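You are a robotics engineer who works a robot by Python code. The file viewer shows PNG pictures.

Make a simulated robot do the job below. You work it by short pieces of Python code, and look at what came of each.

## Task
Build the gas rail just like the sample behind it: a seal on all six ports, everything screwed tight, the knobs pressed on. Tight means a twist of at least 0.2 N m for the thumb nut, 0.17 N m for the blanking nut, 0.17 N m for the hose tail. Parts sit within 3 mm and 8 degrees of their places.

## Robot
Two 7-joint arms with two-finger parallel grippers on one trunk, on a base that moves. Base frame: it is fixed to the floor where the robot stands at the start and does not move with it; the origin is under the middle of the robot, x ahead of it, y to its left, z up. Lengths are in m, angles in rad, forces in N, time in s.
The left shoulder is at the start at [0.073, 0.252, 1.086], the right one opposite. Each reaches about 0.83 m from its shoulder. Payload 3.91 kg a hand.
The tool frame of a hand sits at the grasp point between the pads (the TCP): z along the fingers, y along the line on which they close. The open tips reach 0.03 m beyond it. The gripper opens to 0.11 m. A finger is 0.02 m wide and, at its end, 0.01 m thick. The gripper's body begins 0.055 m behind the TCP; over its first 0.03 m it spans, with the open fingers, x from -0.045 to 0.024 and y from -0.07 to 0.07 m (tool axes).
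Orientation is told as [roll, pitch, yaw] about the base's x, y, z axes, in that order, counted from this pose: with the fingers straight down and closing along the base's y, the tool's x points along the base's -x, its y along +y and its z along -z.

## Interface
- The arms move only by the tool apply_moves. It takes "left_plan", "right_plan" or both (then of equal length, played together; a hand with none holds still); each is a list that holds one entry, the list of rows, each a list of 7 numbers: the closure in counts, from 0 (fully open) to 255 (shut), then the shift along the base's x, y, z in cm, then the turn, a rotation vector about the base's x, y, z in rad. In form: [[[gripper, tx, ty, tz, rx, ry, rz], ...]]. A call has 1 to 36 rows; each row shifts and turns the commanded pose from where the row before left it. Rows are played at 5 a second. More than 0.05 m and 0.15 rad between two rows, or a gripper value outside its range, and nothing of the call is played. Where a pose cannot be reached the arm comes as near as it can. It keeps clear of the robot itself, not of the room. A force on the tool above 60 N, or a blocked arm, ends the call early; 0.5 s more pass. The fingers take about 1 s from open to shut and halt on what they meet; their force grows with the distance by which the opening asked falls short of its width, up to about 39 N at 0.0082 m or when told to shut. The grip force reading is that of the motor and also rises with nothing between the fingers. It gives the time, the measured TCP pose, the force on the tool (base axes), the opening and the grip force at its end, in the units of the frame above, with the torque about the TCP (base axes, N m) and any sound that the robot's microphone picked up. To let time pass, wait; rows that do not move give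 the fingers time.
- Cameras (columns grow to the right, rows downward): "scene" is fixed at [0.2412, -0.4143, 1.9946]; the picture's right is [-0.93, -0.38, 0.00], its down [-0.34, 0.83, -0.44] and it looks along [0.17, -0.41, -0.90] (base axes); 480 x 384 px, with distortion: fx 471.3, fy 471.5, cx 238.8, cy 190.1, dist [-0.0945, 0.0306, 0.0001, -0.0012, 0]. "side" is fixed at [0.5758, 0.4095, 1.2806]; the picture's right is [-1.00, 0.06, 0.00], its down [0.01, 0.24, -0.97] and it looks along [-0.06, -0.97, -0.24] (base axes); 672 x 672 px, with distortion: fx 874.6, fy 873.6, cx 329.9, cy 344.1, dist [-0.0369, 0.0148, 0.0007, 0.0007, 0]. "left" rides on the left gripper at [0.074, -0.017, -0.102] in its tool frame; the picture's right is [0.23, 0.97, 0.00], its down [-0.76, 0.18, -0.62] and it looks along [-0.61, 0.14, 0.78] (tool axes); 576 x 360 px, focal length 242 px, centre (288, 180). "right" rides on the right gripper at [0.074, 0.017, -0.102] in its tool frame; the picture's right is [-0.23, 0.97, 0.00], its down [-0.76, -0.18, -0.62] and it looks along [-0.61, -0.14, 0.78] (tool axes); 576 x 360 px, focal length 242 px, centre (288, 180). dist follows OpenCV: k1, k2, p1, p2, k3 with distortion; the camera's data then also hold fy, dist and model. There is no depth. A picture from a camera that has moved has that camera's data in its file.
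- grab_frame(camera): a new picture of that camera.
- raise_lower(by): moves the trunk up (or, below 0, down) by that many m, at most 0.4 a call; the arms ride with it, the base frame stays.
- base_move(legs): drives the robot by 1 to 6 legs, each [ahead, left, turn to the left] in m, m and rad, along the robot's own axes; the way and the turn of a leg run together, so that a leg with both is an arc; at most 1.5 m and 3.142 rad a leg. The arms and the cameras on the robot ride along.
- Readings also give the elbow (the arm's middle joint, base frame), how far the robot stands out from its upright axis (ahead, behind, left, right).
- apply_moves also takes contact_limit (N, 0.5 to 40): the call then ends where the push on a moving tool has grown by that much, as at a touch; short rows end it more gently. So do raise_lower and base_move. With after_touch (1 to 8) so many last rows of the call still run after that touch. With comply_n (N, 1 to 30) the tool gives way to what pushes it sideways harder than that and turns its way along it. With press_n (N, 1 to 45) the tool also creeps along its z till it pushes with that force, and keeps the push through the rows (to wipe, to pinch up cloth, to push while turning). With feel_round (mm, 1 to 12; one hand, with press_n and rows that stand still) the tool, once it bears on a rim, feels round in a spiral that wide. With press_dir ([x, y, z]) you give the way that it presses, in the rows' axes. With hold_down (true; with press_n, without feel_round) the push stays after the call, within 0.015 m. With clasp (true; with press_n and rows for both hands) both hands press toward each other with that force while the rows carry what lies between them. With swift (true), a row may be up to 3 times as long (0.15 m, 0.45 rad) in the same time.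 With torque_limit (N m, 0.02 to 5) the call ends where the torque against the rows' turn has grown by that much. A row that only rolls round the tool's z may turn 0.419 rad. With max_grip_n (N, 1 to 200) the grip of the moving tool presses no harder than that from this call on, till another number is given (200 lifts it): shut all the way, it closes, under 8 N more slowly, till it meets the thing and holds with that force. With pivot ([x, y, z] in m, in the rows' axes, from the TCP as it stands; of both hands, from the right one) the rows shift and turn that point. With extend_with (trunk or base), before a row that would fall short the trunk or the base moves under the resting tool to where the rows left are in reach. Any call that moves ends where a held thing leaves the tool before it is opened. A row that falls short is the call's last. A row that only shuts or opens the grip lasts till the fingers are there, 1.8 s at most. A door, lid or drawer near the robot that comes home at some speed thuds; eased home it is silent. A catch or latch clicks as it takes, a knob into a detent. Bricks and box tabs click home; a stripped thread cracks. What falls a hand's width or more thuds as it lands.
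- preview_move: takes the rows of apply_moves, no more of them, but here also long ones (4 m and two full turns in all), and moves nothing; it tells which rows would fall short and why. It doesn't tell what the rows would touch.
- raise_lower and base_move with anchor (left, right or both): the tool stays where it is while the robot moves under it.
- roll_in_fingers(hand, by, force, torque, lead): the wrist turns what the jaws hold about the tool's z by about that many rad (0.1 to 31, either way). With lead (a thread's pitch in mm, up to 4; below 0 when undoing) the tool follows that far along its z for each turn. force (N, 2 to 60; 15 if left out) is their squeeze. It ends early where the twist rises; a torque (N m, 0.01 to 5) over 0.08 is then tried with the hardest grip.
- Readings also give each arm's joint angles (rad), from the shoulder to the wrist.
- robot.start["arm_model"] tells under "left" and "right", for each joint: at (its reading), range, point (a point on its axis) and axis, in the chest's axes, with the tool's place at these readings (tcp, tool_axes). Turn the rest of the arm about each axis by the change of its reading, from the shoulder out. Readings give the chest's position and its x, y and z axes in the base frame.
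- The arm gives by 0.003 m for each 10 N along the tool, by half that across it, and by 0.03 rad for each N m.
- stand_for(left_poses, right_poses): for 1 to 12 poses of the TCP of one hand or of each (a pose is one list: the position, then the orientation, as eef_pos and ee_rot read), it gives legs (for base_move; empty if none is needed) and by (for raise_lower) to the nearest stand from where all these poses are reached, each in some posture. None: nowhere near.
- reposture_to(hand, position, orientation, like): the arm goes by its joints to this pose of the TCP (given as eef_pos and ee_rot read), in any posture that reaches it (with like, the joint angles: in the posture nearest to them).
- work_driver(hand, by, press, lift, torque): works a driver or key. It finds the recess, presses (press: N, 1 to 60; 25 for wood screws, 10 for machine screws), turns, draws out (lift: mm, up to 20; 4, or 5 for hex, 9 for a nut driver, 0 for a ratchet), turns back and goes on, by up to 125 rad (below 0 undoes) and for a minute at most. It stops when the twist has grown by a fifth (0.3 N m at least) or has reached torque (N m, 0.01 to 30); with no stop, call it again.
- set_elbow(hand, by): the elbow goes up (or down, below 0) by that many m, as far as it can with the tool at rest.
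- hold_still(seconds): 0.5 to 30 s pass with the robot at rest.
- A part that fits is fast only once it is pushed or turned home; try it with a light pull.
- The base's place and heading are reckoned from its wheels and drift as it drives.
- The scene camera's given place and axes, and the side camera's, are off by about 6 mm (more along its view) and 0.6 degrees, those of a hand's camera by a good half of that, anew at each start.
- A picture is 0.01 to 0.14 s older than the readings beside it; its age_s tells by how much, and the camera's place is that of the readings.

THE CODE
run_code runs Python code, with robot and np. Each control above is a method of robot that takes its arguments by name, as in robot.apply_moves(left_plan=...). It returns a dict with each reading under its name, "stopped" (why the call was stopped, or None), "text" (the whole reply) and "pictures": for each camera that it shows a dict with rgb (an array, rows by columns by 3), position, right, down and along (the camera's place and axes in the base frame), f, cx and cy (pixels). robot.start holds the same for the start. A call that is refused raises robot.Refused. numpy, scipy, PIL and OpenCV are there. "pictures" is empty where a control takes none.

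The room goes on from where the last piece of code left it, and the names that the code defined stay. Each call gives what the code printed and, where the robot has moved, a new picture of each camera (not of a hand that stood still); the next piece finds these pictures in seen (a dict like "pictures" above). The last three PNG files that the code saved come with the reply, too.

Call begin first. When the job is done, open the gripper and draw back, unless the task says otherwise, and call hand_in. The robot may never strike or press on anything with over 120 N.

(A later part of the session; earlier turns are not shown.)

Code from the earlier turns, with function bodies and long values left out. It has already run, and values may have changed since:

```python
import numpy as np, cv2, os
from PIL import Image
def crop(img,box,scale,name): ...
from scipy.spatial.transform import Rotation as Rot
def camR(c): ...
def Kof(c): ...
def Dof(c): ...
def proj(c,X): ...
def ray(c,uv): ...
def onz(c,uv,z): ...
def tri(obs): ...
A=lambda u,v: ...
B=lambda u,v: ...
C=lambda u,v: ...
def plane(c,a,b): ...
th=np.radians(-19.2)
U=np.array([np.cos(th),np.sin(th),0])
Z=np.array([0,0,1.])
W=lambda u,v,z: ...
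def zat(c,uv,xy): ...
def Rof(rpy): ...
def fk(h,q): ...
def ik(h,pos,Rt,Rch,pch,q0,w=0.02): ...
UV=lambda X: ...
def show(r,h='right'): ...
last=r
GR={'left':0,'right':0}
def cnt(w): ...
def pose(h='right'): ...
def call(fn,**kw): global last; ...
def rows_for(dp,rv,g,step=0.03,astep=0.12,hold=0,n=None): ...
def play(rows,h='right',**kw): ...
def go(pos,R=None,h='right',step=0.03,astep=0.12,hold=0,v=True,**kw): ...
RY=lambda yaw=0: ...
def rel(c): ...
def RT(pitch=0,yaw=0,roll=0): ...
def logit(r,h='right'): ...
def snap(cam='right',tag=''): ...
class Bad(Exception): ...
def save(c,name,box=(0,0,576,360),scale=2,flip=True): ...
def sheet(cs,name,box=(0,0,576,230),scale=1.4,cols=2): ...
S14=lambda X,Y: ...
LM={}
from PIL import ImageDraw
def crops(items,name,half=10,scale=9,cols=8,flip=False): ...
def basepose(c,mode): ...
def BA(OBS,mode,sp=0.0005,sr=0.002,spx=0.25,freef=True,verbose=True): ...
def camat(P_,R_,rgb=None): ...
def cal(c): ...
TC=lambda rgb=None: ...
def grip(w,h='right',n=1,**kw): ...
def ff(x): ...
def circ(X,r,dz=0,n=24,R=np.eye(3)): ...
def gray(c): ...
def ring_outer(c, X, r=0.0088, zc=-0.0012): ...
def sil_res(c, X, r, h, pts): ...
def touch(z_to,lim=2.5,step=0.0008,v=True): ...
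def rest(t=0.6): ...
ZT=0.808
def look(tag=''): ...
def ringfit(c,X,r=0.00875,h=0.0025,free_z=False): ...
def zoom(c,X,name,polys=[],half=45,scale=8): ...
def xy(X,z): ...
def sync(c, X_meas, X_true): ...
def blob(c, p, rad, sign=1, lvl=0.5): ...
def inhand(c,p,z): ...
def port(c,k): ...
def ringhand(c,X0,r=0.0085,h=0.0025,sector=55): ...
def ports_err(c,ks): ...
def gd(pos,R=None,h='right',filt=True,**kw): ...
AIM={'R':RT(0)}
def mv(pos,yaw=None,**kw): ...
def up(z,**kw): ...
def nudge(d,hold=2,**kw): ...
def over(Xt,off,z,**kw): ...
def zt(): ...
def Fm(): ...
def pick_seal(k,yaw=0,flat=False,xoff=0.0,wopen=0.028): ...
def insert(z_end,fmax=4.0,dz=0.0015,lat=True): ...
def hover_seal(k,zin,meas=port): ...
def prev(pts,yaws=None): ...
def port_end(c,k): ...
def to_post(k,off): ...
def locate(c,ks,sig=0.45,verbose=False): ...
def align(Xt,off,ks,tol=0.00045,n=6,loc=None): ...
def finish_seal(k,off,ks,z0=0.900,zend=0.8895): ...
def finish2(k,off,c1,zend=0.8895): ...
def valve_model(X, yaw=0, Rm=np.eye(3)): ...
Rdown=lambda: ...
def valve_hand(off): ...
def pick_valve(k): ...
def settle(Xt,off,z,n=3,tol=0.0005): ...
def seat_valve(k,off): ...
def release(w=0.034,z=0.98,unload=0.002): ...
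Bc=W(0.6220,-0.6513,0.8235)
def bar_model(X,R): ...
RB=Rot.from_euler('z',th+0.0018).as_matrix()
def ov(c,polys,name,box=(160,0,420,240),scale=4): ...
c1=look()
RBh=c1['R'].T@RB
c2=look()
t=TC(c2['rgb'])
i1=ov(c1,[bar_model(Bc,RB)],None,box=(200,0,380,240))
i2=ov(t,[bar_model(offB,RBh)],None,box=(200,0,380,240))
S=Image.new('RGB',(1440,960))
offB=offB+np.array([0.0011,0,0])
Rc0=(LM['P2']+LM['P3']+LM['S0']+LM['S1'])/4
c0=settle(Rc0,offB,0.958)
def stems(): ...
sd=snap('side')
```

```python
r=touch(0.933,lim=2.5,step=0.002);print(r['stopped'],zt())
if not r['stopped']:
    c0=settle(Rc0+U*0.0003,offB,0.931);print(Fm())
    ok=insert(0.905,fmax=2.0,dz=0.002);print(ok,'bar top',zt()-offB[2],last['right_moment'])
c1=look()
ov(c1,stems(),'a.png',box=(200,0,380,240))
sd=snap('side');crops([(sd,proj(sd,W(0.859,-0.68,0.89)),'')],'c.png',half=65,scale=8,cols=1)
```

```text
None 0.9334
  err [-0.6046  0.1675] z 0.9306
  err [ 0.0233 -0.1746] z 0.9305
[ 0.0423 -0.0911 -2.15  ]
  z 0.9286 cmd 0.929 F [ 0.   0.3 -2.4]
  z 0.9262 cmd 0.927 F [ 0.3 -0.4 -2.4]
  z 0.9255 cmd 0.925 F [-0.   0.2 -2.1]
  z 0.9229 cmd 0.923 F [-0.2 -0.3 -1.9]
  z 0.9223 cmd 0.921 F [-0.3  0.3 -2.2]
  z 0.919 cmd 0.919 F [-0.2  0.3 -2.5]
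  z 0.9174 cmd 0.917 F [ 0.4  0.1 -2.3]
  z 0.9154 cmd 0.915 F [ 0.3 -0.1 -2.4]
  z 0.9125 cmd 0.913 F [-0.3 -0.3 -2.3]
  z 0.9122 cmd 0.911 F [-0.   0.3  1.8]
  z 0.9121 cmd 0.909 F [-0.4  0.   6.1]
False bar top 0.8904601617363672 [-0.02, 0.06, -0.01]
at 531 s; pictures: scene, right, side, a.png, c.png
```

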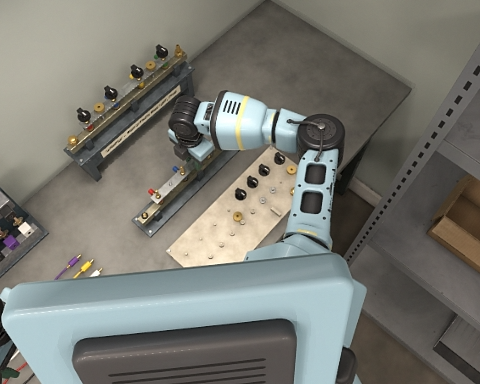

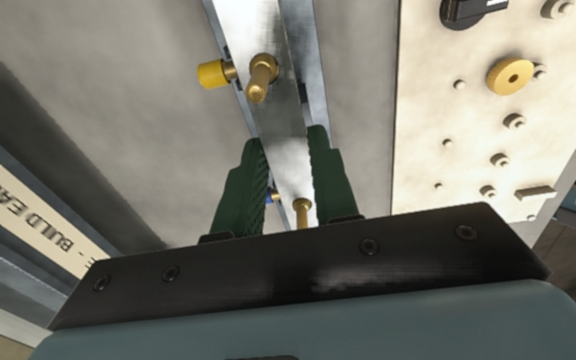

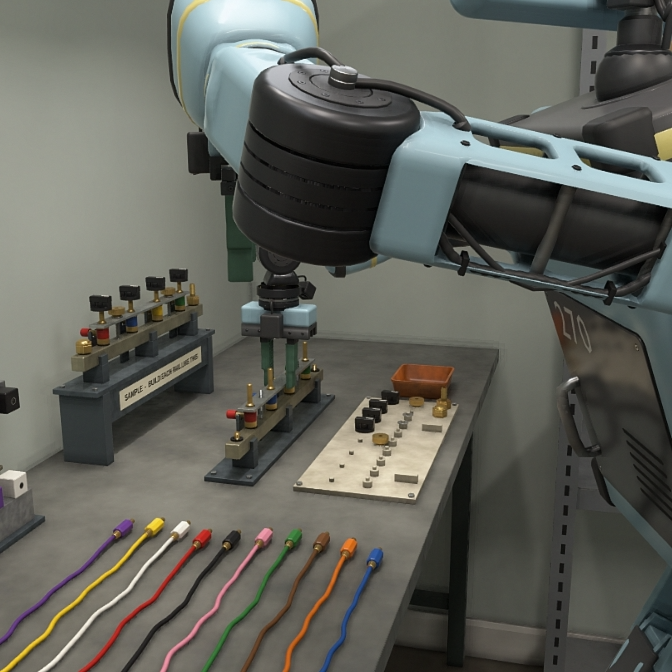

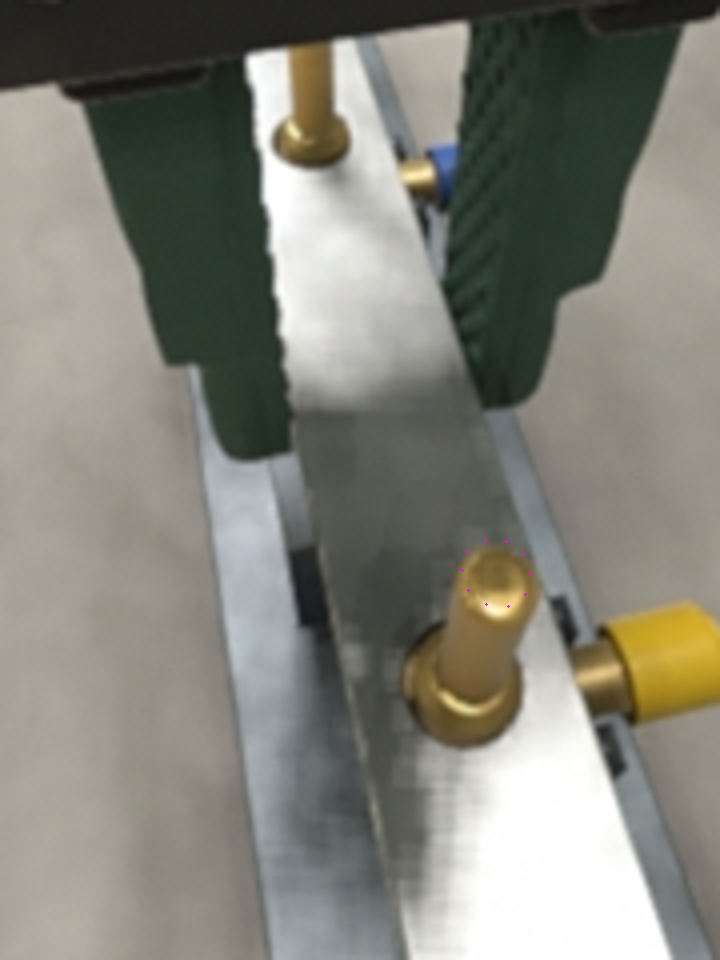

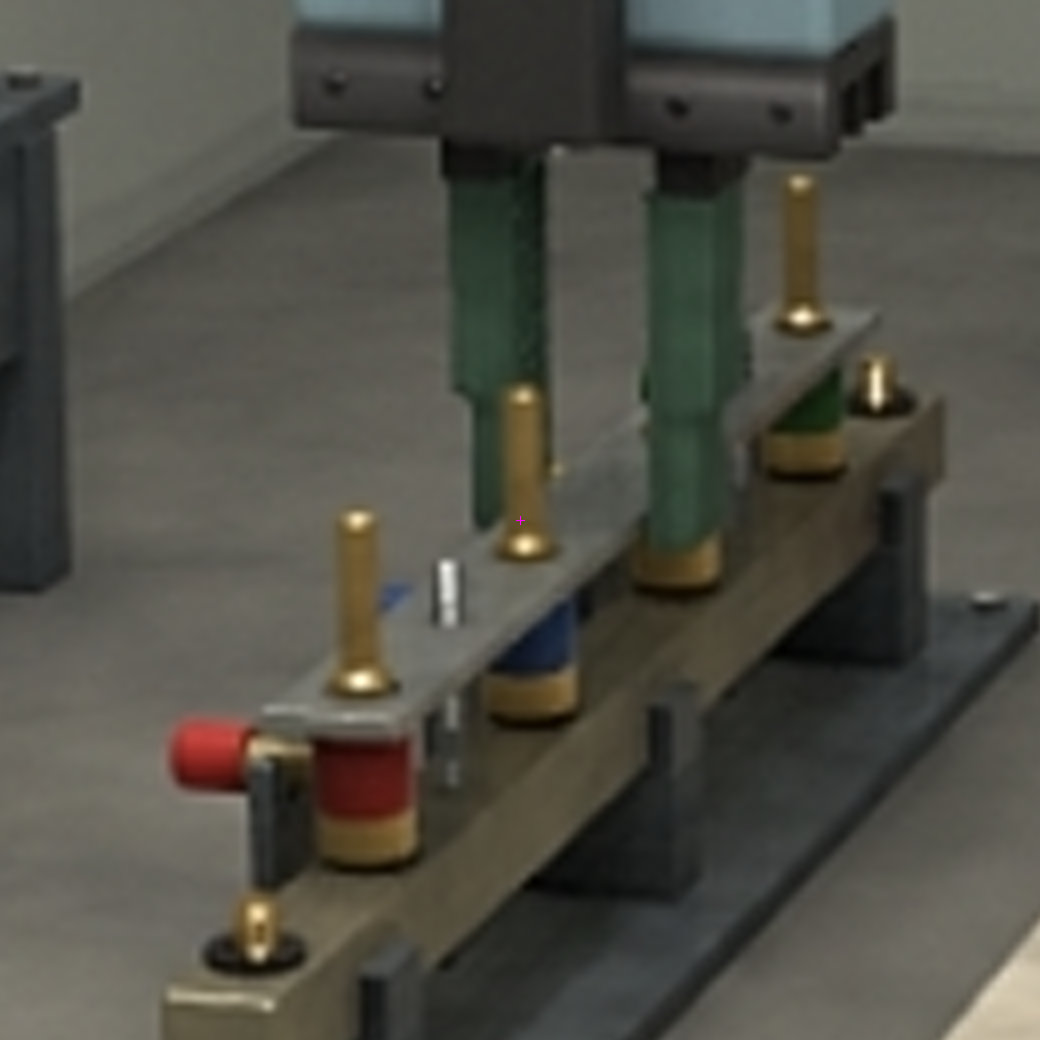

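```python
release(w=0.042,z=0.985,unload=0.002)
mv(W(0.85,-0.70,0.985),0);grip(0.06);c0=look()
sheet([c0],'b.png',box=(0,20,576,230),scale=2.6,cols=1)
GR['right']=cnt(0.028)
X=LM['W1'];mv(W(0.78,-0.74,0.98));mv(xy(X,0.95));c=settle(X,np.zeros(3),0.862)
crops([(c,proj(c,X),'',[proj(c,circ(xy(X,0.8172),.009)),proj(c,circ(xy(X,0.8172),.003,n=12))])],'a.png',half=24,scale=12,cols=1,flip=True)
```

```text
t 532.4 stop None | uvz [ 0.8585 -0.6994  0.9124] rot [-0.002, -0.003, 1.234] F [-0.4, -0.1, 0.2] M [0.01, -0.02, 0.02] w 0.0416 gf 0.0 elb [ 0.577 -0.812  1.154]
t 538.7 stop None | uvz [ 0.8501 -0.6983  0.9851] rot [0.001, -0.003, -0.339] F [-0.3, -0.3, 0.4] M [-0.03, 0.0, 0.01] w 0.0594 gf 0.1 elb [ 0.568 -0.818  1.181]
  err [-0.1844  0.5304] z 0.8617
  err [-0.1971  0.2576] z 0.8618
at 545 s; pictures: scene, right, side, b.png, a.png
```

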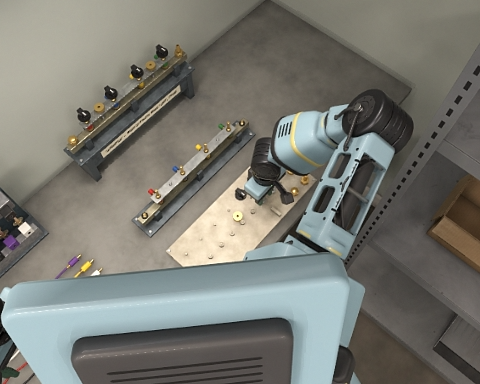

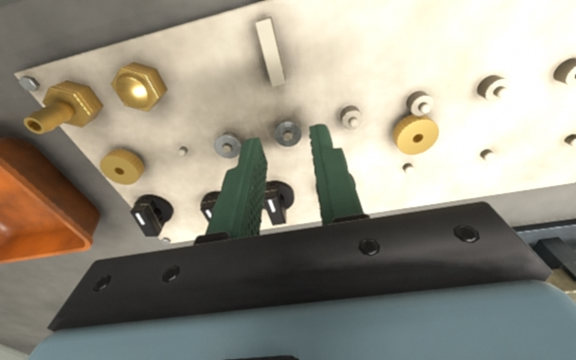

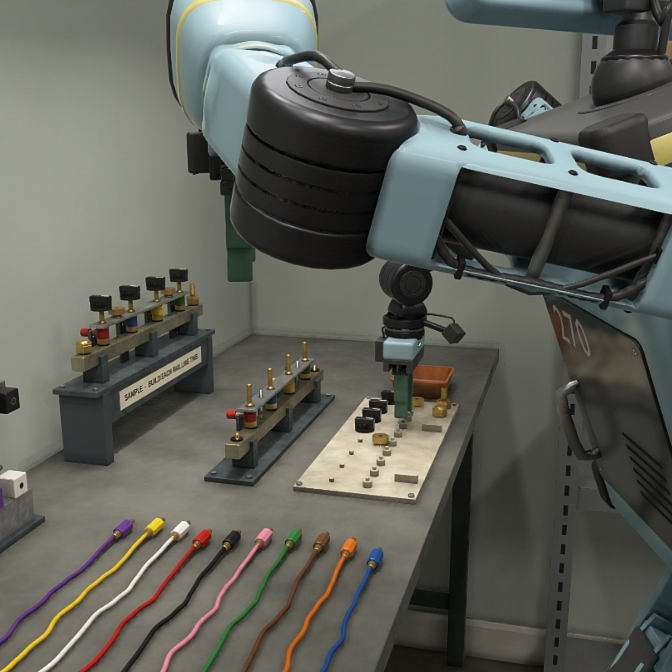

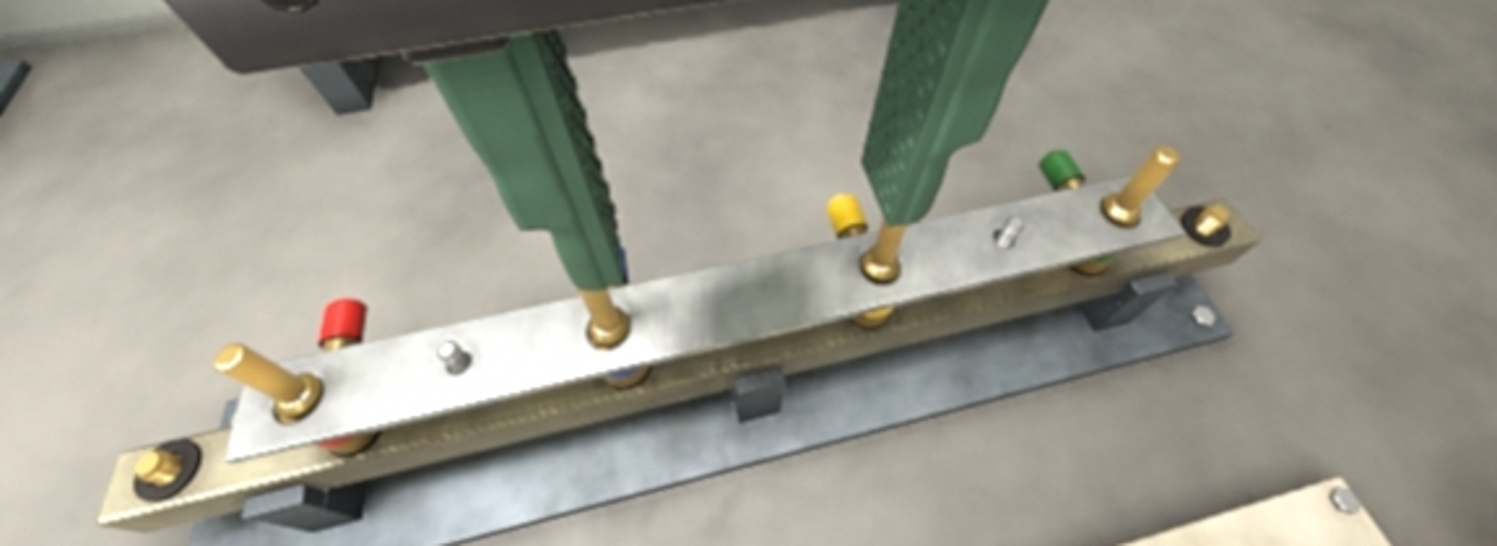

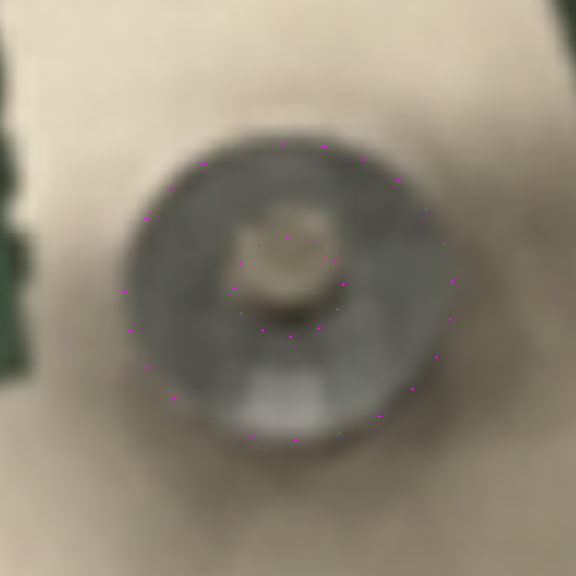

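```python
def pick_washer(k):
    X=xy(LM[k]+U*0.0003,0.8176)
    c=settle(X,np.zeros(3),0.8445);a0=look()
    grip(0.0,max_grip_n=8,n=2);a1=look();zin=a1['P'][2]-X[2]
    nudge(Z*0.014,step=0.003,hold=2);print(Fm());up(0.985,hold=2);show(last)
    return a0,a1,zin
a0,a1,zin=pick_washer('W1');print(zin)
over(LM['S0'],[0,0,0],0.985,hold=2);c0=look();t=TC();off=np.array([0,0,zin])
crops([(x,proj(t,off),'',[proj(t,circ(off,.009)),proj(t,circ(off,.0032,n=12))]) for x in (a0,a1,c0)],'a.png',half=24,scale=11,cols=3,flip=True)
```

```text
err [ 0.3946 -0.4067] z 0.8449
  err [-0.8997  0.3838] z 0.8439
  err [ 0.3522 -0.5295] z 0.8436
t 549.2 stop None | uvz [ 0.6692 -0.7624  0.8437] rot [-0.003, 0.0, -0.333] F [-0.1, 0.1, 0.4] M [-0.04, 0.01, 0.05] w 0.0171 gf 8.0 elb [ 0.5   -0.832  1.279]
[-0.1523 -0.2013 -0.25  ]
t 552.3 stop None | uvz [ 0.6695 -0.763   0.9851] rot [0.004, 0.002, -0.334] F [0.3, -0.5, -0.2] M [0.01, 0.0, -0.01] w 0.0171 gf 7.7 elb [ 0.427 -0.809  1.36 ]
0.02626790145226865
at 555 s; pictures: scene, right, side, a.png
```

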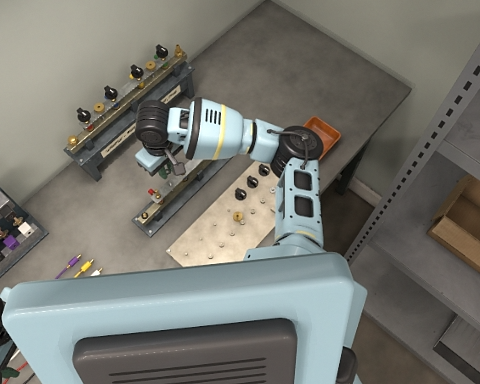

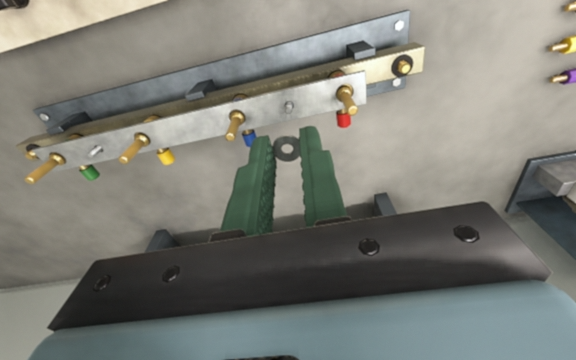

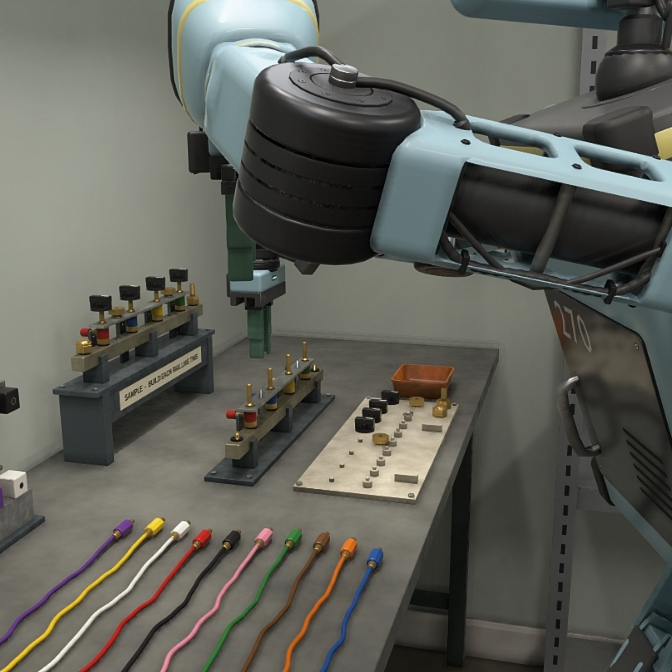

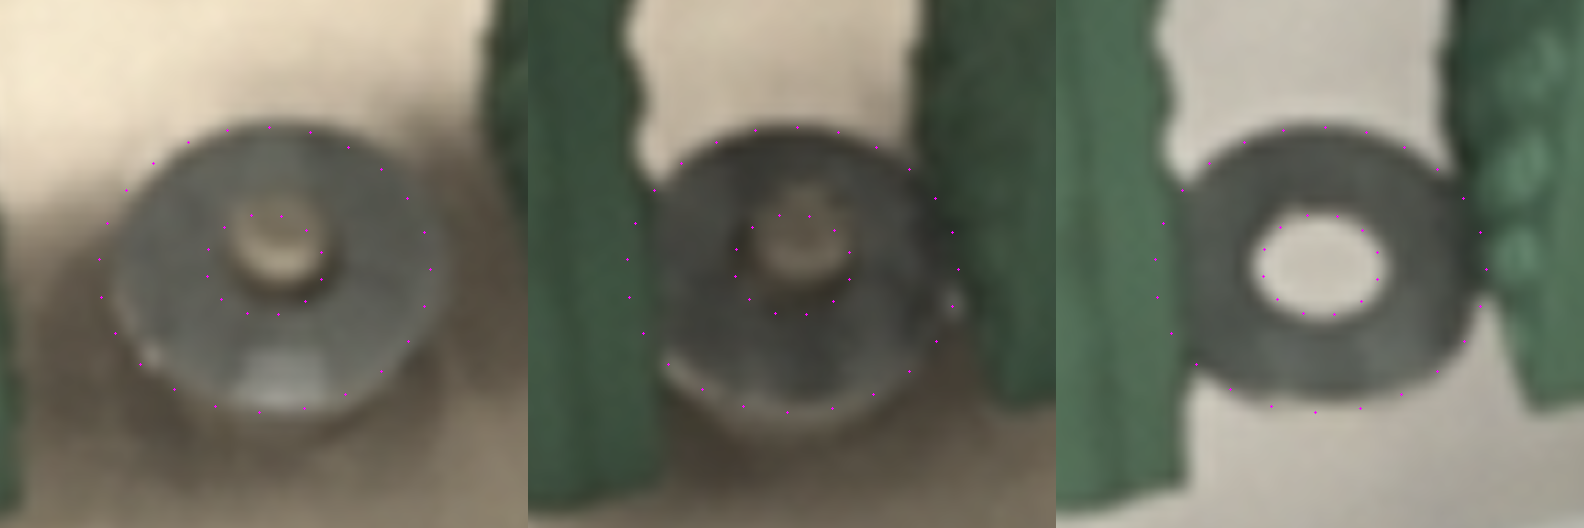

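```python
def washer_off(c0,zin):
    p,d,con=blob(c0,proj(TC(),[0,0,zin+0.0008]),9.5);return inhand(c0,p,zin+0.0008),d
def place_washer(k,off):
    over(LM[k],off,0.958,hold=2);c=look()
    c1=settle(LM[k],off,0.9025+0.0035+off[2])
    ok=insert(0.9218,fmax=2.5,dz=0.0015);c2=look()
    t=TC()
    items=[(c,proj(t,off)+[0,-10],'',[proj(c,circ(LM[k],.0025,n=12))]),(c1,proj(t,off),'',[proj(c1,circ(LM[k],.0025,n=12))]),(c2,proj(t,off),'')]
    if zt()<0.9235:
        grip(0.027,n=2);nudge(Z*0.012,step=0.004);up(0.975,hold=2);c3=look();items.append((c3,proj(c3,LM[k]),'',[proj(c3,circ(xy(LM[k],0.8918),.00875))]));ok=True
    else: ok=False
    crops(items,'a.png',half=26,scale=8,cols=4,flip=True)
    return ok
off,d=washer_off(c0,zin);print(off*1000,d)
print(place_washer('S0',off))
```

```text
[-0.3107 -0.0909 27.0679] 10.513052175084
  err [ 0.6785 -0.3067] z 0.9327
  err [-0.4127  0.0779] z 0.9321
  z 0.932 cmd 0.9313 F [ 0.4  0.  -0. ]
  z 0.9291 cmd 0.9298 F [-0.1 -0.1 -0. ]
  z 0.9286 cmd 0.9283 F [ 0.1 -0.2  0.1]
  z 0.9262 cmd 0.9268 F [-0.3 -0.1  0.1]
  z 0.9241 cmd 0.9253 F [-0.2  0.2  0.1]
  z 0.923 cmd 0.9238 F [-0.1 -0.4  0. ]
  z 0.9222 cmd 0.9223 F [0.1 0.6 0.5]
  z 0.9219 cmd 0.9218 F [ 0.1 -0.  -0. ]
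t 565.7 stop None | uvz [ 0.8598 -0.6121  0.9219] rot [0.003, 0.001, -0.332] F [-0.1, -0.1, 0.8] M [-0.02, 0.02, -0.02] w 0.0268 gf 0.1 elb [ 0.603 -0.782  1.091]
True
at 568 s; pictures: scene, right, side, a.png
```

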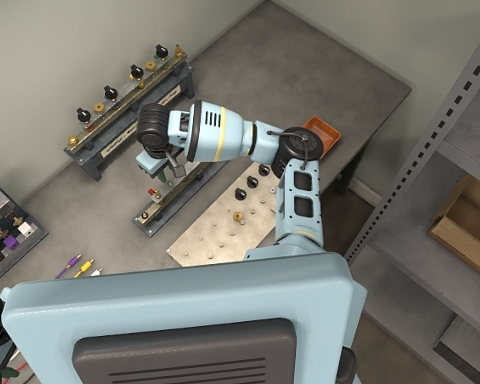

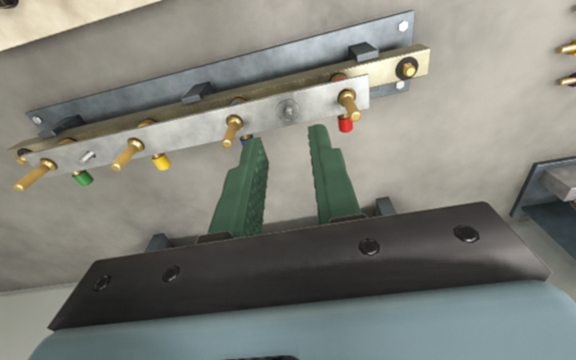

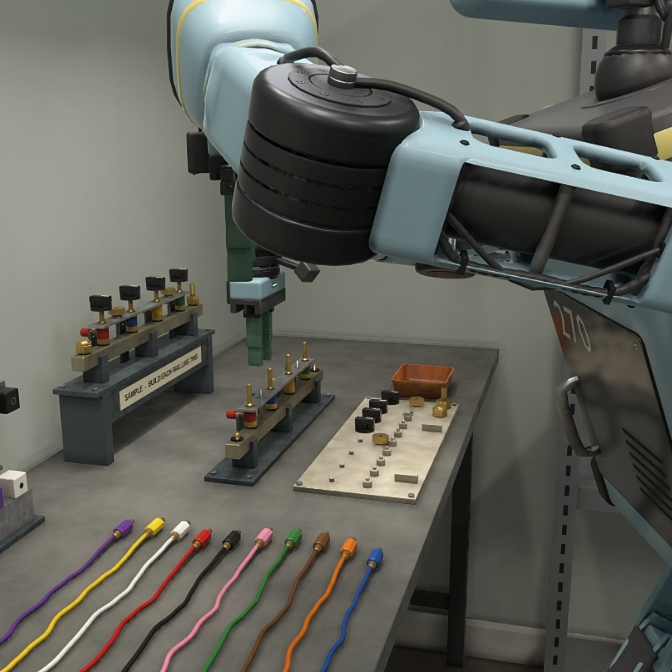

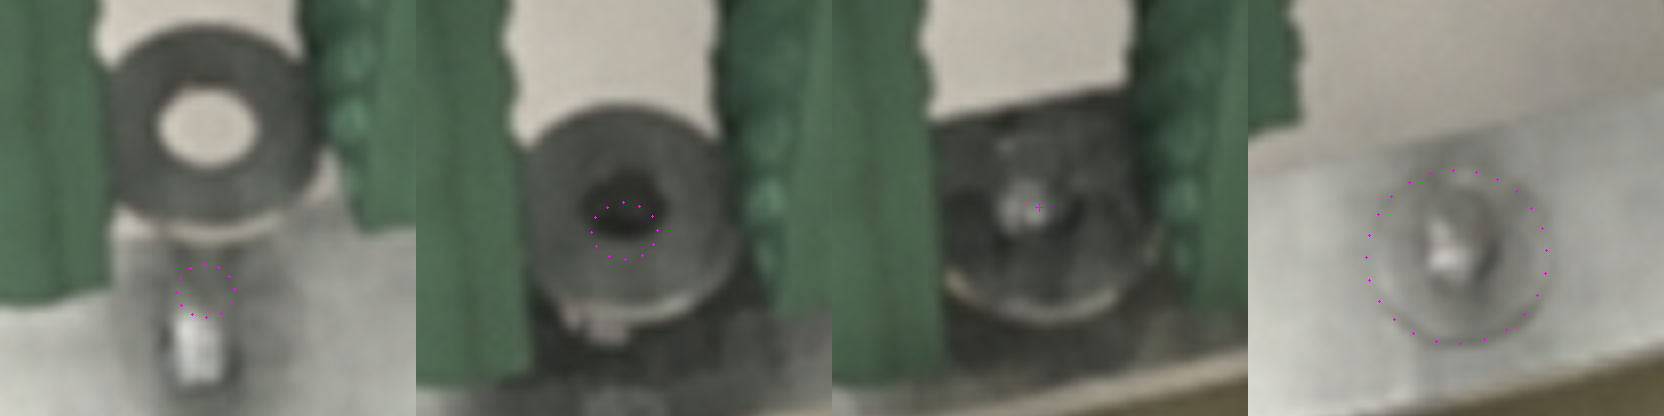

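```python
GR['right']=cnt(0.028)
X=LM['W2'];up(0.985);mv(W(0.78,-0.74,0.985));mv(xy(X,0.95));c=settle(X,np.zeros(3),0.862)
a0,a1,zin=pick_washer('W2');print(zin)
over(LM['S1'],[0,0,0],0.985,hold=2);c0=look();t=TC()
off,d=washer_off(c0,zin);print(off*1000,d)
crops([(x,proj(t,off),'',[proj(t,circ(off,.00875)),proj(t,circ(off,.0038,n=12))]) for x in (a0,a1,c0)],'b.png',half=24,scale=8,cols=3,flip=True)
if last['right_grip_width']>0.015 and 9.8<d<11.3: print(place_washer('S1',off))
```

```text
err [0.3584 0.8673] z 0.8629
  err [ 0.1815 -0.2331] z 0.8619
  err [-0.5655 -0.2727] z 0.8436
  err [-0.8425 -0.0906] z 0.8439
  err [ 1.4605 -0.6013] z 0.8443
t 579.5 stop None | uvz [ 0.6678 -0.8037  0.8441] rot [-0.003, -0.003, -0.337] F [-0.5, 0.5, 0.2] M [0.05, 0.02, -0.02] w 0.0165 gf 10.9 elb [ 0.497 -0.831  1.289]
[-0.5241  0.1669 -0.18  ]
t 582.6 stop None | uvz [ 0.6698 -0.8057  0.9854] rot [0.001, 0.001, -0.338] F [-0.1, 0.3, 0.2] M [0.0, 0.01, -0.01] w 0.0165 gf 10.6 elb [ 0.428 -0.803  1.371]
0.026724664555181854
[-0.5626 -0.003  27.5247] 10.32636489145962
  err [0.5256 0.6593] z 0.9333
  err [-0.497   0.1759] z 0.9334
  err [0.3128 0.2692] z 0.9334
  z 0.9316 cmd 0.9319 F [-0.1  0.2  0.3]
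  z 0.931 cmd 0.9304 F [-0.2  0.   0.4]
  z 0.9299 cmd 0.9289 F [0.1 0.1 0.1]
  z 0.9279 cmd 0.9274 F [0.1 0.1 0. ]
  z 0.9272 cmd 0.9259 F [-0.1 -0.1 -0. ]
  z 0.9255 cmd 0.9244 F [-0.2  0.3 -0.3]
  z 0.9235 cmd 0.9229 F [ 0.2 -0.3 -0.1]
  z 0.9225 cmd 0.9218 F [ 0.1 -0.4 -0.1]
t 596.2 stop None | uvz [ 0.8587 -0.7914  0.9225] rot [0.0, 0.003, -0.342] F [-0.6, 0.1, -0.5] M [0.03, 0.02, 0.0] w 0.0267 gf 0.2 elb [ 0.563 -0.826  1.184]
True
at 599 s; pictures: scene, right, side, b.png, a.png
```

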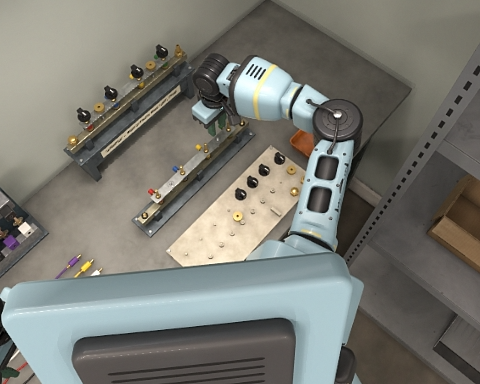

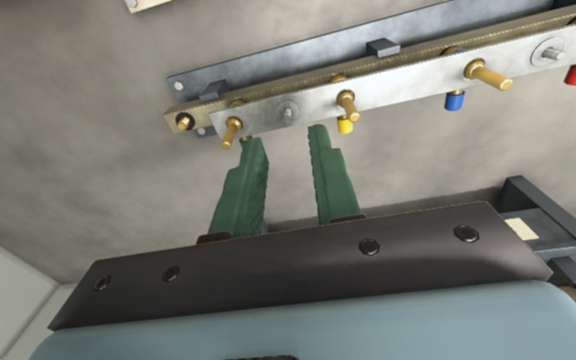

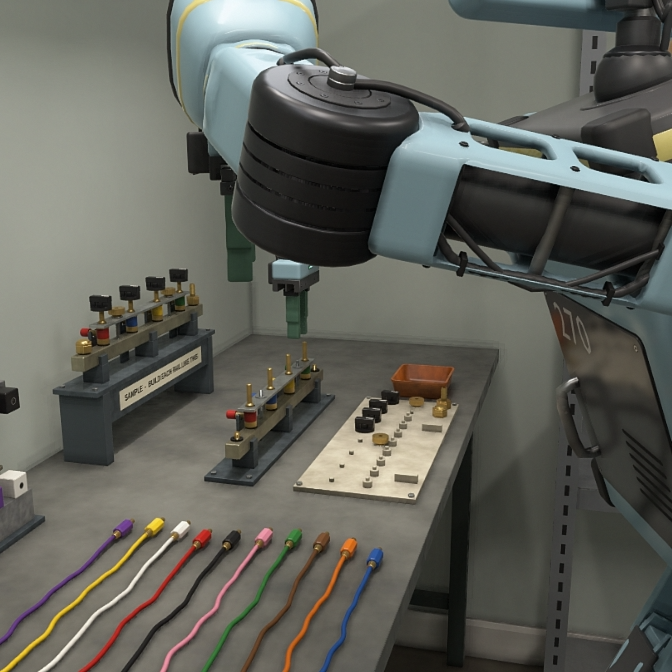

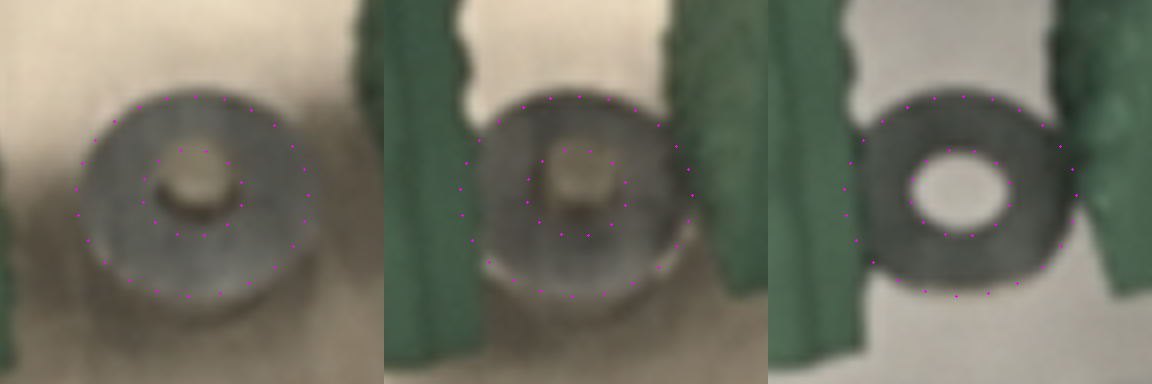

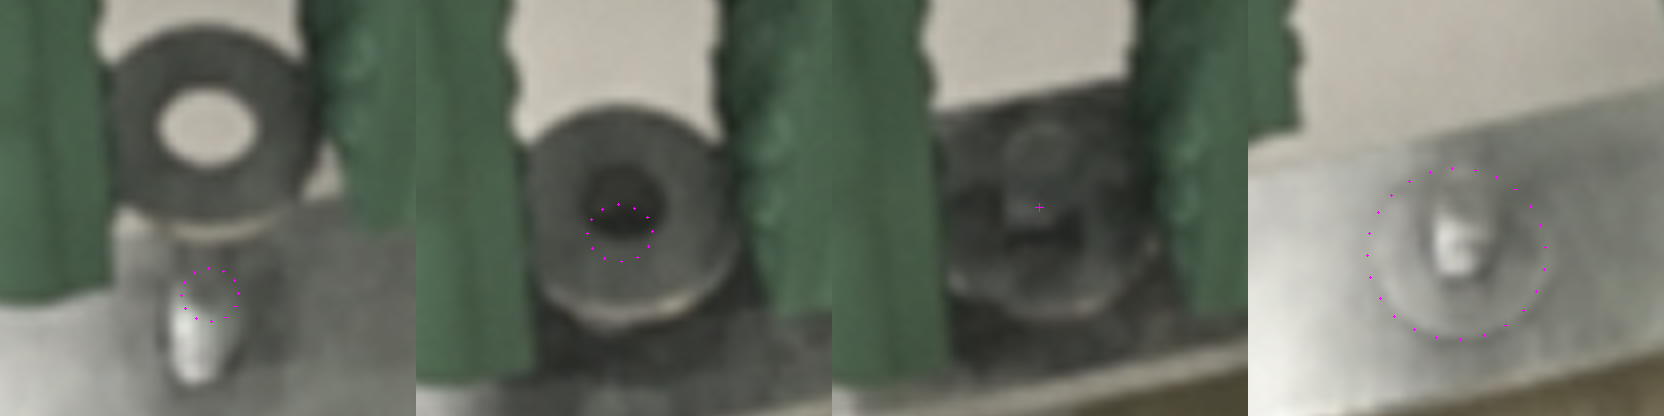

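```python
up(0.985);grip(0.06);nv=[]
for (u,v,z) in [(0.76,-0.80,0.985),(0.69,-0.885,0.90),(0.64,-0.86,0.90),(0.615,-0.86,0.895),(0.66,-0.87,0.90),(0.70,-0.685,0.89),(0.675,-0.685,0.87)]:
    mv(W(u,v,z),hold=2);nv.append(look())
def nut_model(X): return np.vstack([circ(X,.012),circ(X,.012,-0.009),circ(X,.0025,n=10)])
LM['BN']=W(0.622,-0.836,0.826)
it=[]
for k,js in [('N2',(1,3)),('N1',(5,6))]:
    for j in js: c=nv[j];it.append((c,proj(c,LM[k]),k,[proj(c,nut_model(LM[k]))]))
for j in (2,3): c=nv[j];it.append((c,proj(c,LM['BN']-Z*.008),'BN',[proj(c,circ(xy(LM['BN'],ZT),.0125)),proj(c,circ(xy(LM['BN'],0.820),.0125))]))
for j in (2,3): c=nv[j];it.append((c,proj(c,LM['HT']-Z*.02),'HT',[proj(c,circ(xy(LM['HT'],ZT),.0125)),proj(c,circ(xy(LM['HT'],0.820),.0125)),proj(c,circ(LM['HT'],.004))]))
crops(it,'a.png',half=34,scale=6,cols=4,flip=True)
sd=snap('side');crops([(sd,proj(sd,W(0.65,-0.8,0.82)),'')],'c.png',half=50,scale=9,cols=1)
```

```text
t 600.0 stop None | uvz [ 0.858  -0.7904  0.9855] rot [-0.001, 0.002, -0.331] F [-0.2, -0.1, -0.2] M [0.01, -0.01, -0.03] w 0.0595 gf 0.1 elb [ 0.556 -0.826  1.213]
at 608 s; pictures: scene, right, side, a.png, c.png
```

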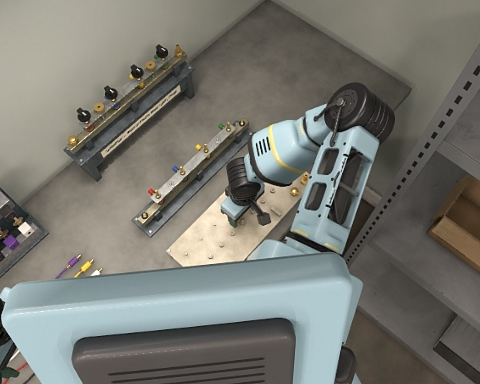

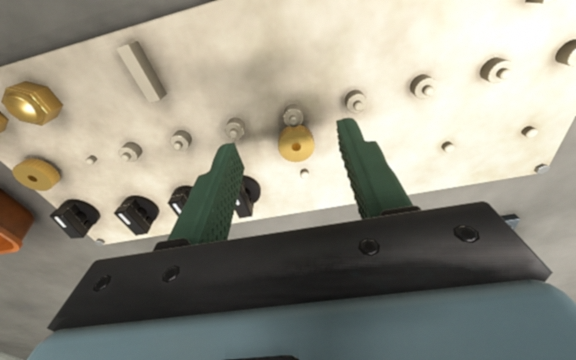

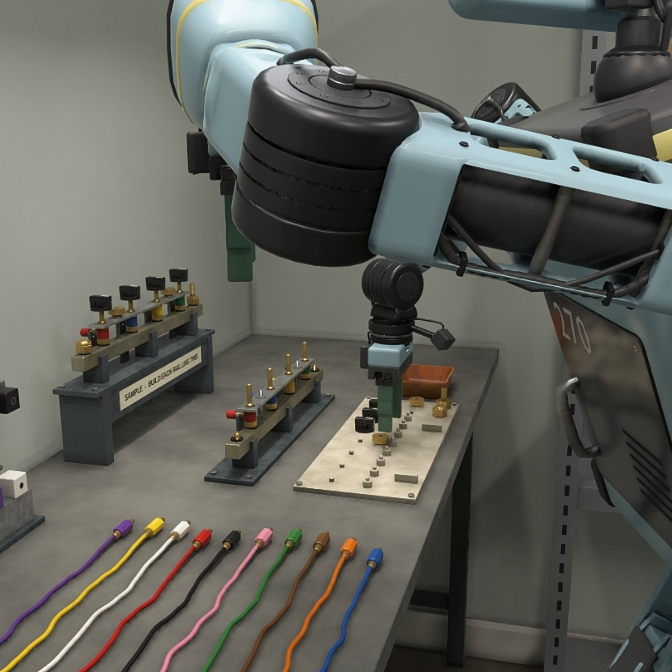

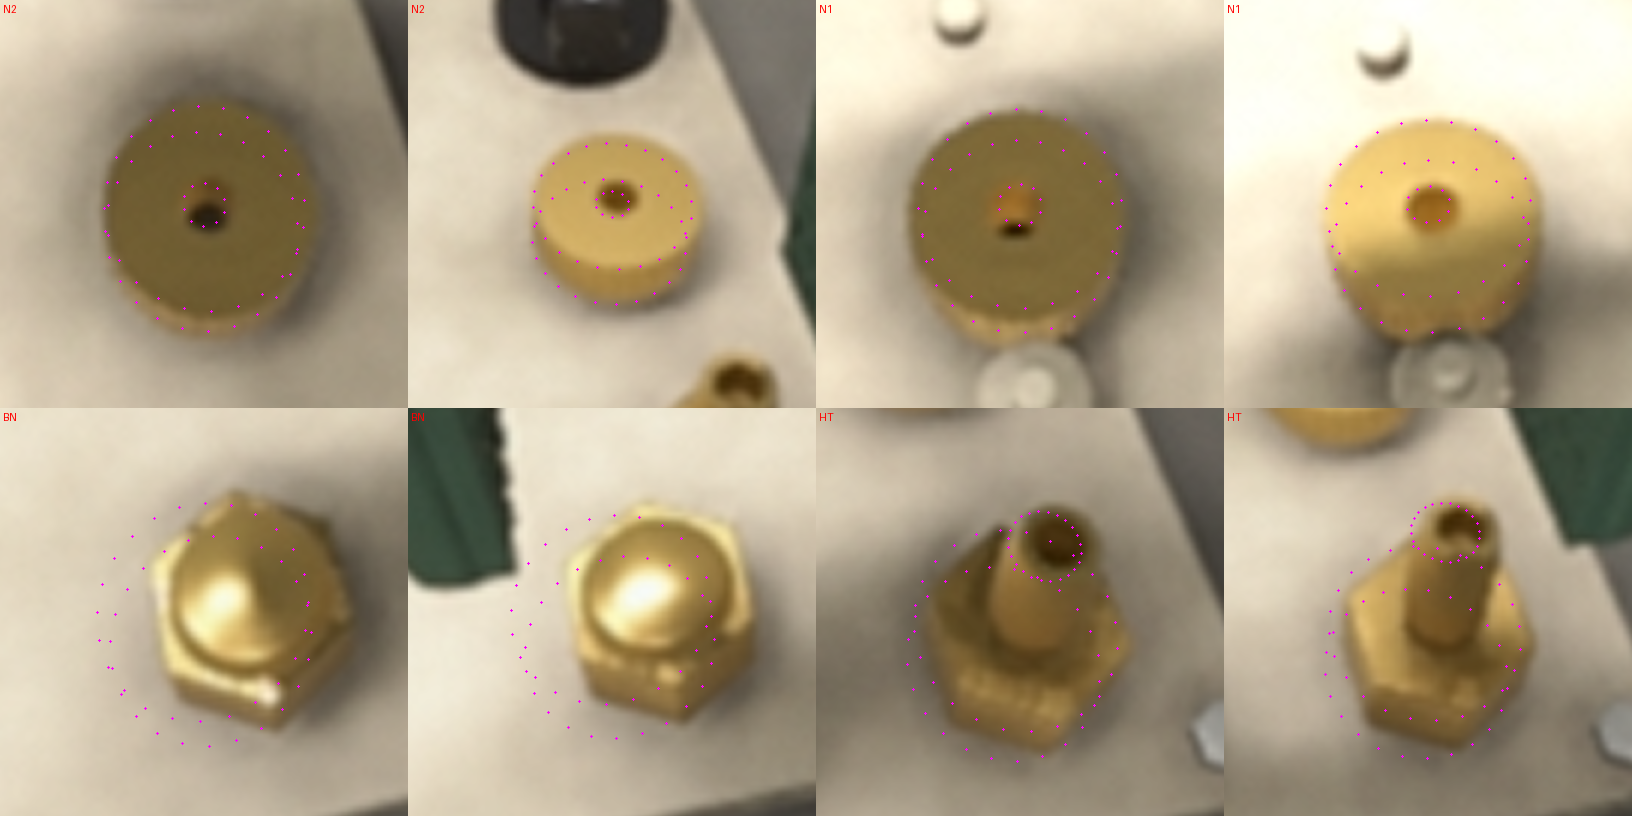

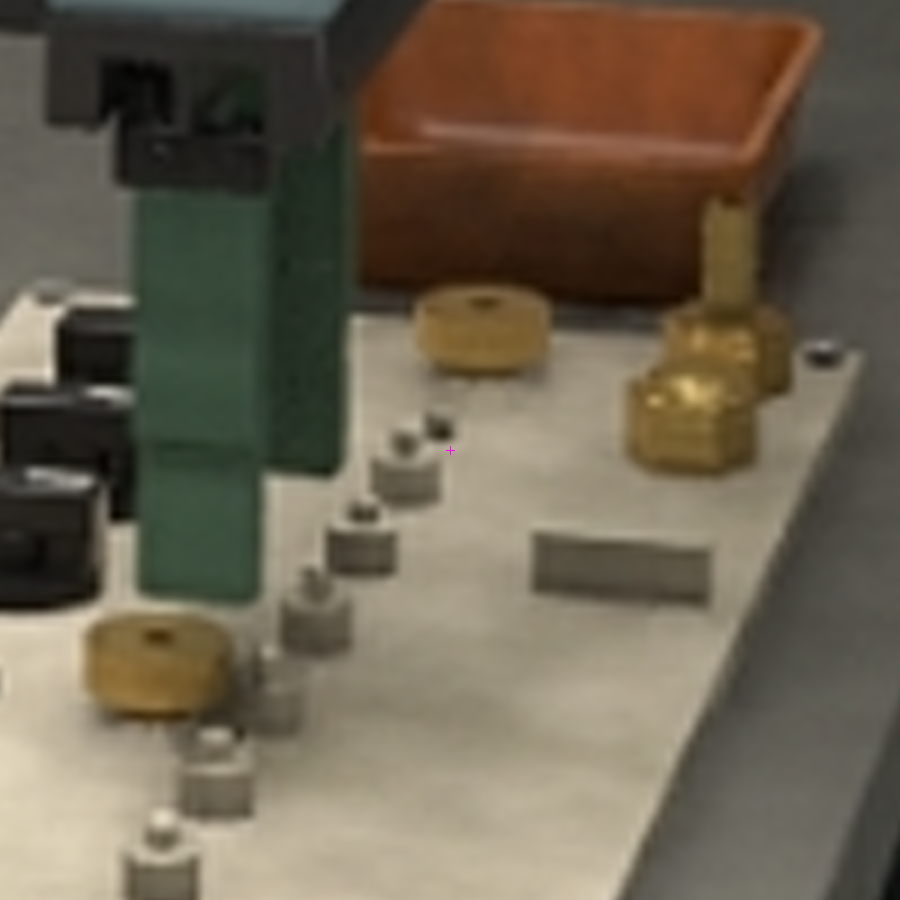

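```python
LM['N2']=W(0.6700,-0.8877,0.8215);LM['N1']=W(0.6897,-0.6817,0.8215)
def nut_hand(X): return np.vstack([circ(X,.013,n=32),circ(X,.013,0.009,n=32),circ(X,.003,n=12)])
def pick_nut(k,yaw=0):
    X=LM[k];GR['right']=cnt(0.038)
    up(max(0.90,zt()));mv(xy(X,max(0.90,zt())),yaw);settle(X,np.zeros(3),0.862,n=1);c=settle(X,np.zeros(3),0.8425,n=2,tol=0.0008);a0=look();print(Fm())
    grip(0.0,max_grip_n=15,n=3);a1=look();zin=a1['P'][2]-X[2];print(Fm())
    nudge(Z*0.012,step=0.003,hold=2);print(Fm());up(0.985,hold=2);show(last)
    return a0,a1,zin
a0,a1,zin=pick_nut('N2');print(zin)
over(LM['S1'],[0,0,0],0.985,hold=2,yaw=0);c0=look();t=TC()
p,d,con=blob(c0,proj(t,[0,0,zin]),8.5,-1);off=inhand(c0,p,zin);print(off*1000,d)
crops([(x,proj(t,off),'',[proj(t,nut_hand(off))]) for x in (a0,a1,c0)],'a.png',half=34,scale=8,cols=3,flip=True)
```

```text
err [-1.0833  0.7621] z 0.8622
  err [-0.01   -0.3402] z 0.8428
[ 0.2395 -0.1707 -0.04  ]
t 615.9 stop None | uvz [ 0.6695 -0.8876  0.8433] rot [-0.002, 0.0, -0.333] F [0.2, -0.1, -0.7] M [-0.01, -0.03, 0.0] w 0.0255 gf 15.3 elb [ 0.494 -0.835  1.282]
[-0.0432  0.1544 -0.05  ]
[ 0.2133  0.6037 -0.36  ]
t 619.0 stop None | uvz [ 0.6695 -0.8872  0.985 ] rot [0.0, 0.002, -0.333] F [-0.7, -0.3, -0.4] M [0.02, 0.01, 0.01] w 0.0255 gf 14.9 elb [ 0.435 -0.81   1.357]
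0.021226129746500177
[ 0.5034  0.115  21.2261] 9.768430289707458
at 621 s; pictures: scene, right, side, a.png
```

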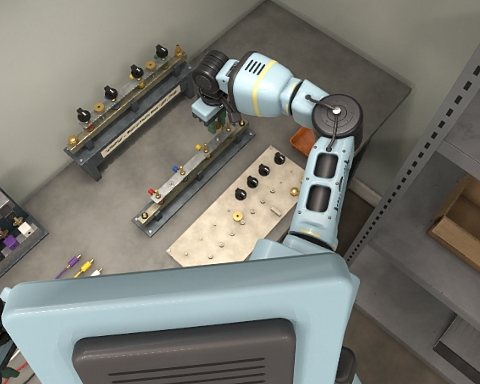

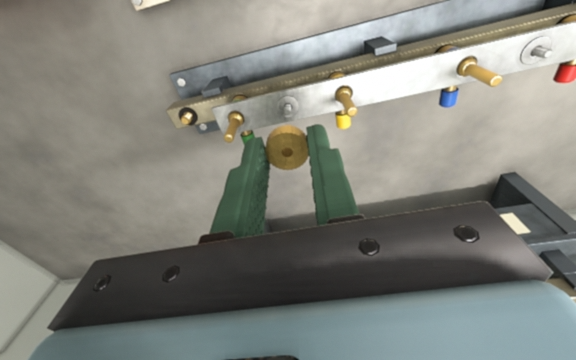

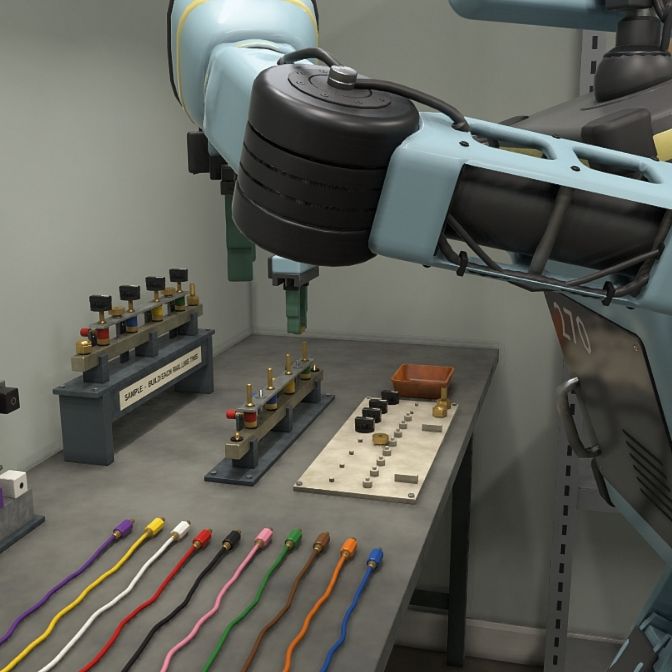

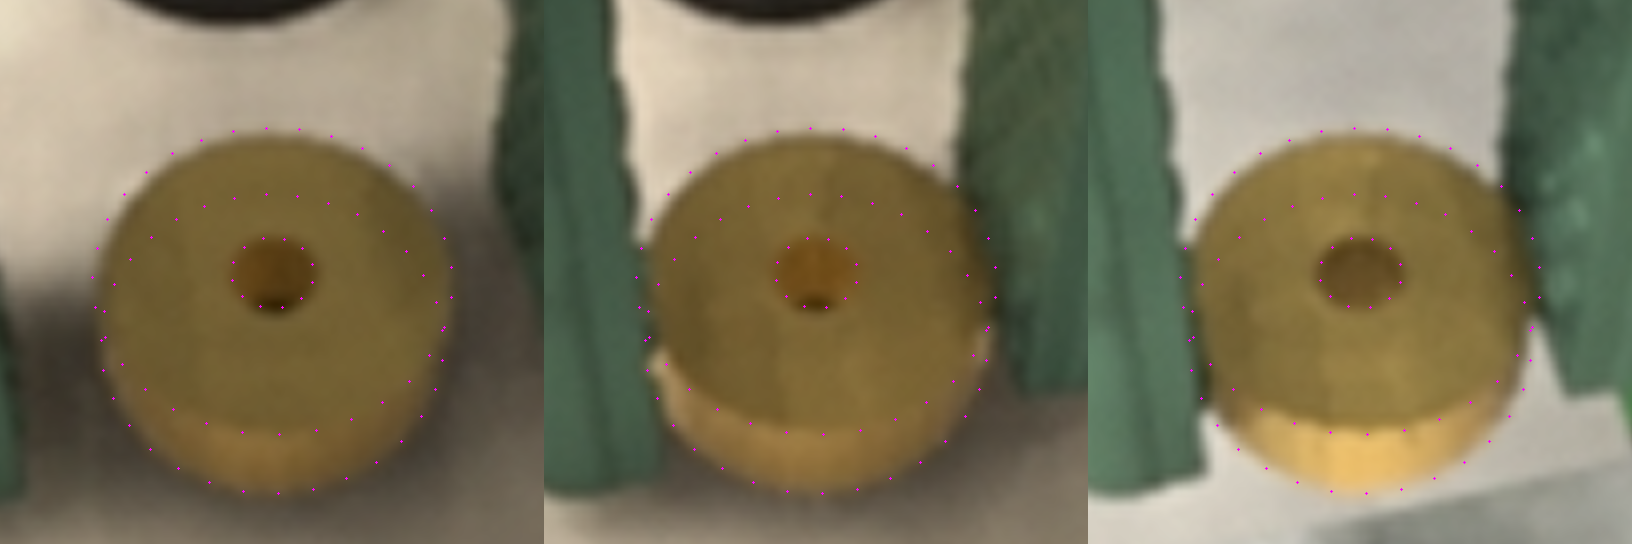

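```python
over(LM['S1'],off,0.965,hold=2);c=look()
c1=settle(LM['S1'],off,0.941,n=4,tol=0.0004)
ok=insert(0.928,fmax=3.0,dz=0.001);c2=look();print('nut bottom',zt()-off[2]-0.0135);print(last['text'][-400:])
crops([(x,proj(TC(),off)+[0,-8],'',[proj(x,circ(LM['S1'],.0025,n=12))]) for x in (c,c1,c2)],'a.png',half=34,scale=8,cols=3,flip=True)
sd=snap('side');crops([(sd,proj(sd,LM['S1'])+[5,0],'')],'b.png',half=30,scale=10,cols=1)
```

```text
err [0.2966 0.5437] z 0.9405
  err [0.3595 0.4436] z 0.9405
  err [-0.3133 -0.1234] z 0.9404
  z 0.94 cmd 0.9398 F [ 0.2  0.3 -0.3]
  z 0.9384 cmd 0.9388 F [-0.2 -0.2 -0.4]
  z 0.9387 cmd 0.9378 F [ 0.   0.2 -0.6]
  z 0.9369 cmd 0.9368 F [ 0.2 -0.1 -0.7]
  z 0.9356 cmd 0.9358 F [-0.7  0.1 -0.4]
  z 0.9352 cmd 0.9348 F [-2.1 -1.5  0.1]
  z 0.9345 cmd 0.9338 F [-0.6 -0.6  0.3]
  z 0.933 cmd 0.9328 F [-0.1 -0.3 -0.7]
  z 0.9315 cmd 0.9318 F [-0.4 -0.6 -0.3]
  z 0.9315 cmd 0.9308 F [-0.8 -0.8 -1.1]
  z 0.9315 cmd 0.9298 F [-0.5 -0.8  2.1]
  z 0.9315 cmd 0.9288 F [-0.1 -0.1  4.2]
nut bottom 0.8967738702534999
, 1.443, 1.593, -1.354, 0.204]
right_elbow: [0.2542, -0.9636, 1.1867]
right joints allow a turn about the tool's z of: [2.793, -3.142]
trunk travel left (down, up): [-0.453, 0.061]
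robot x, y, heading: [0.1845, -0.3754, -0.002]
stands out: [0.481, 0.28, 0.331, 0.714]
chest position: [0.2086, -0.3771, 1.2017]
chest axes: [[0.9384, 0.0005, -0.3456], [-0.0006, 1.0, -0.0003], [0.3456, 0.0005, 0.9384]]
at 636 s; pictures: scene, right, side, a.png, b.png
```

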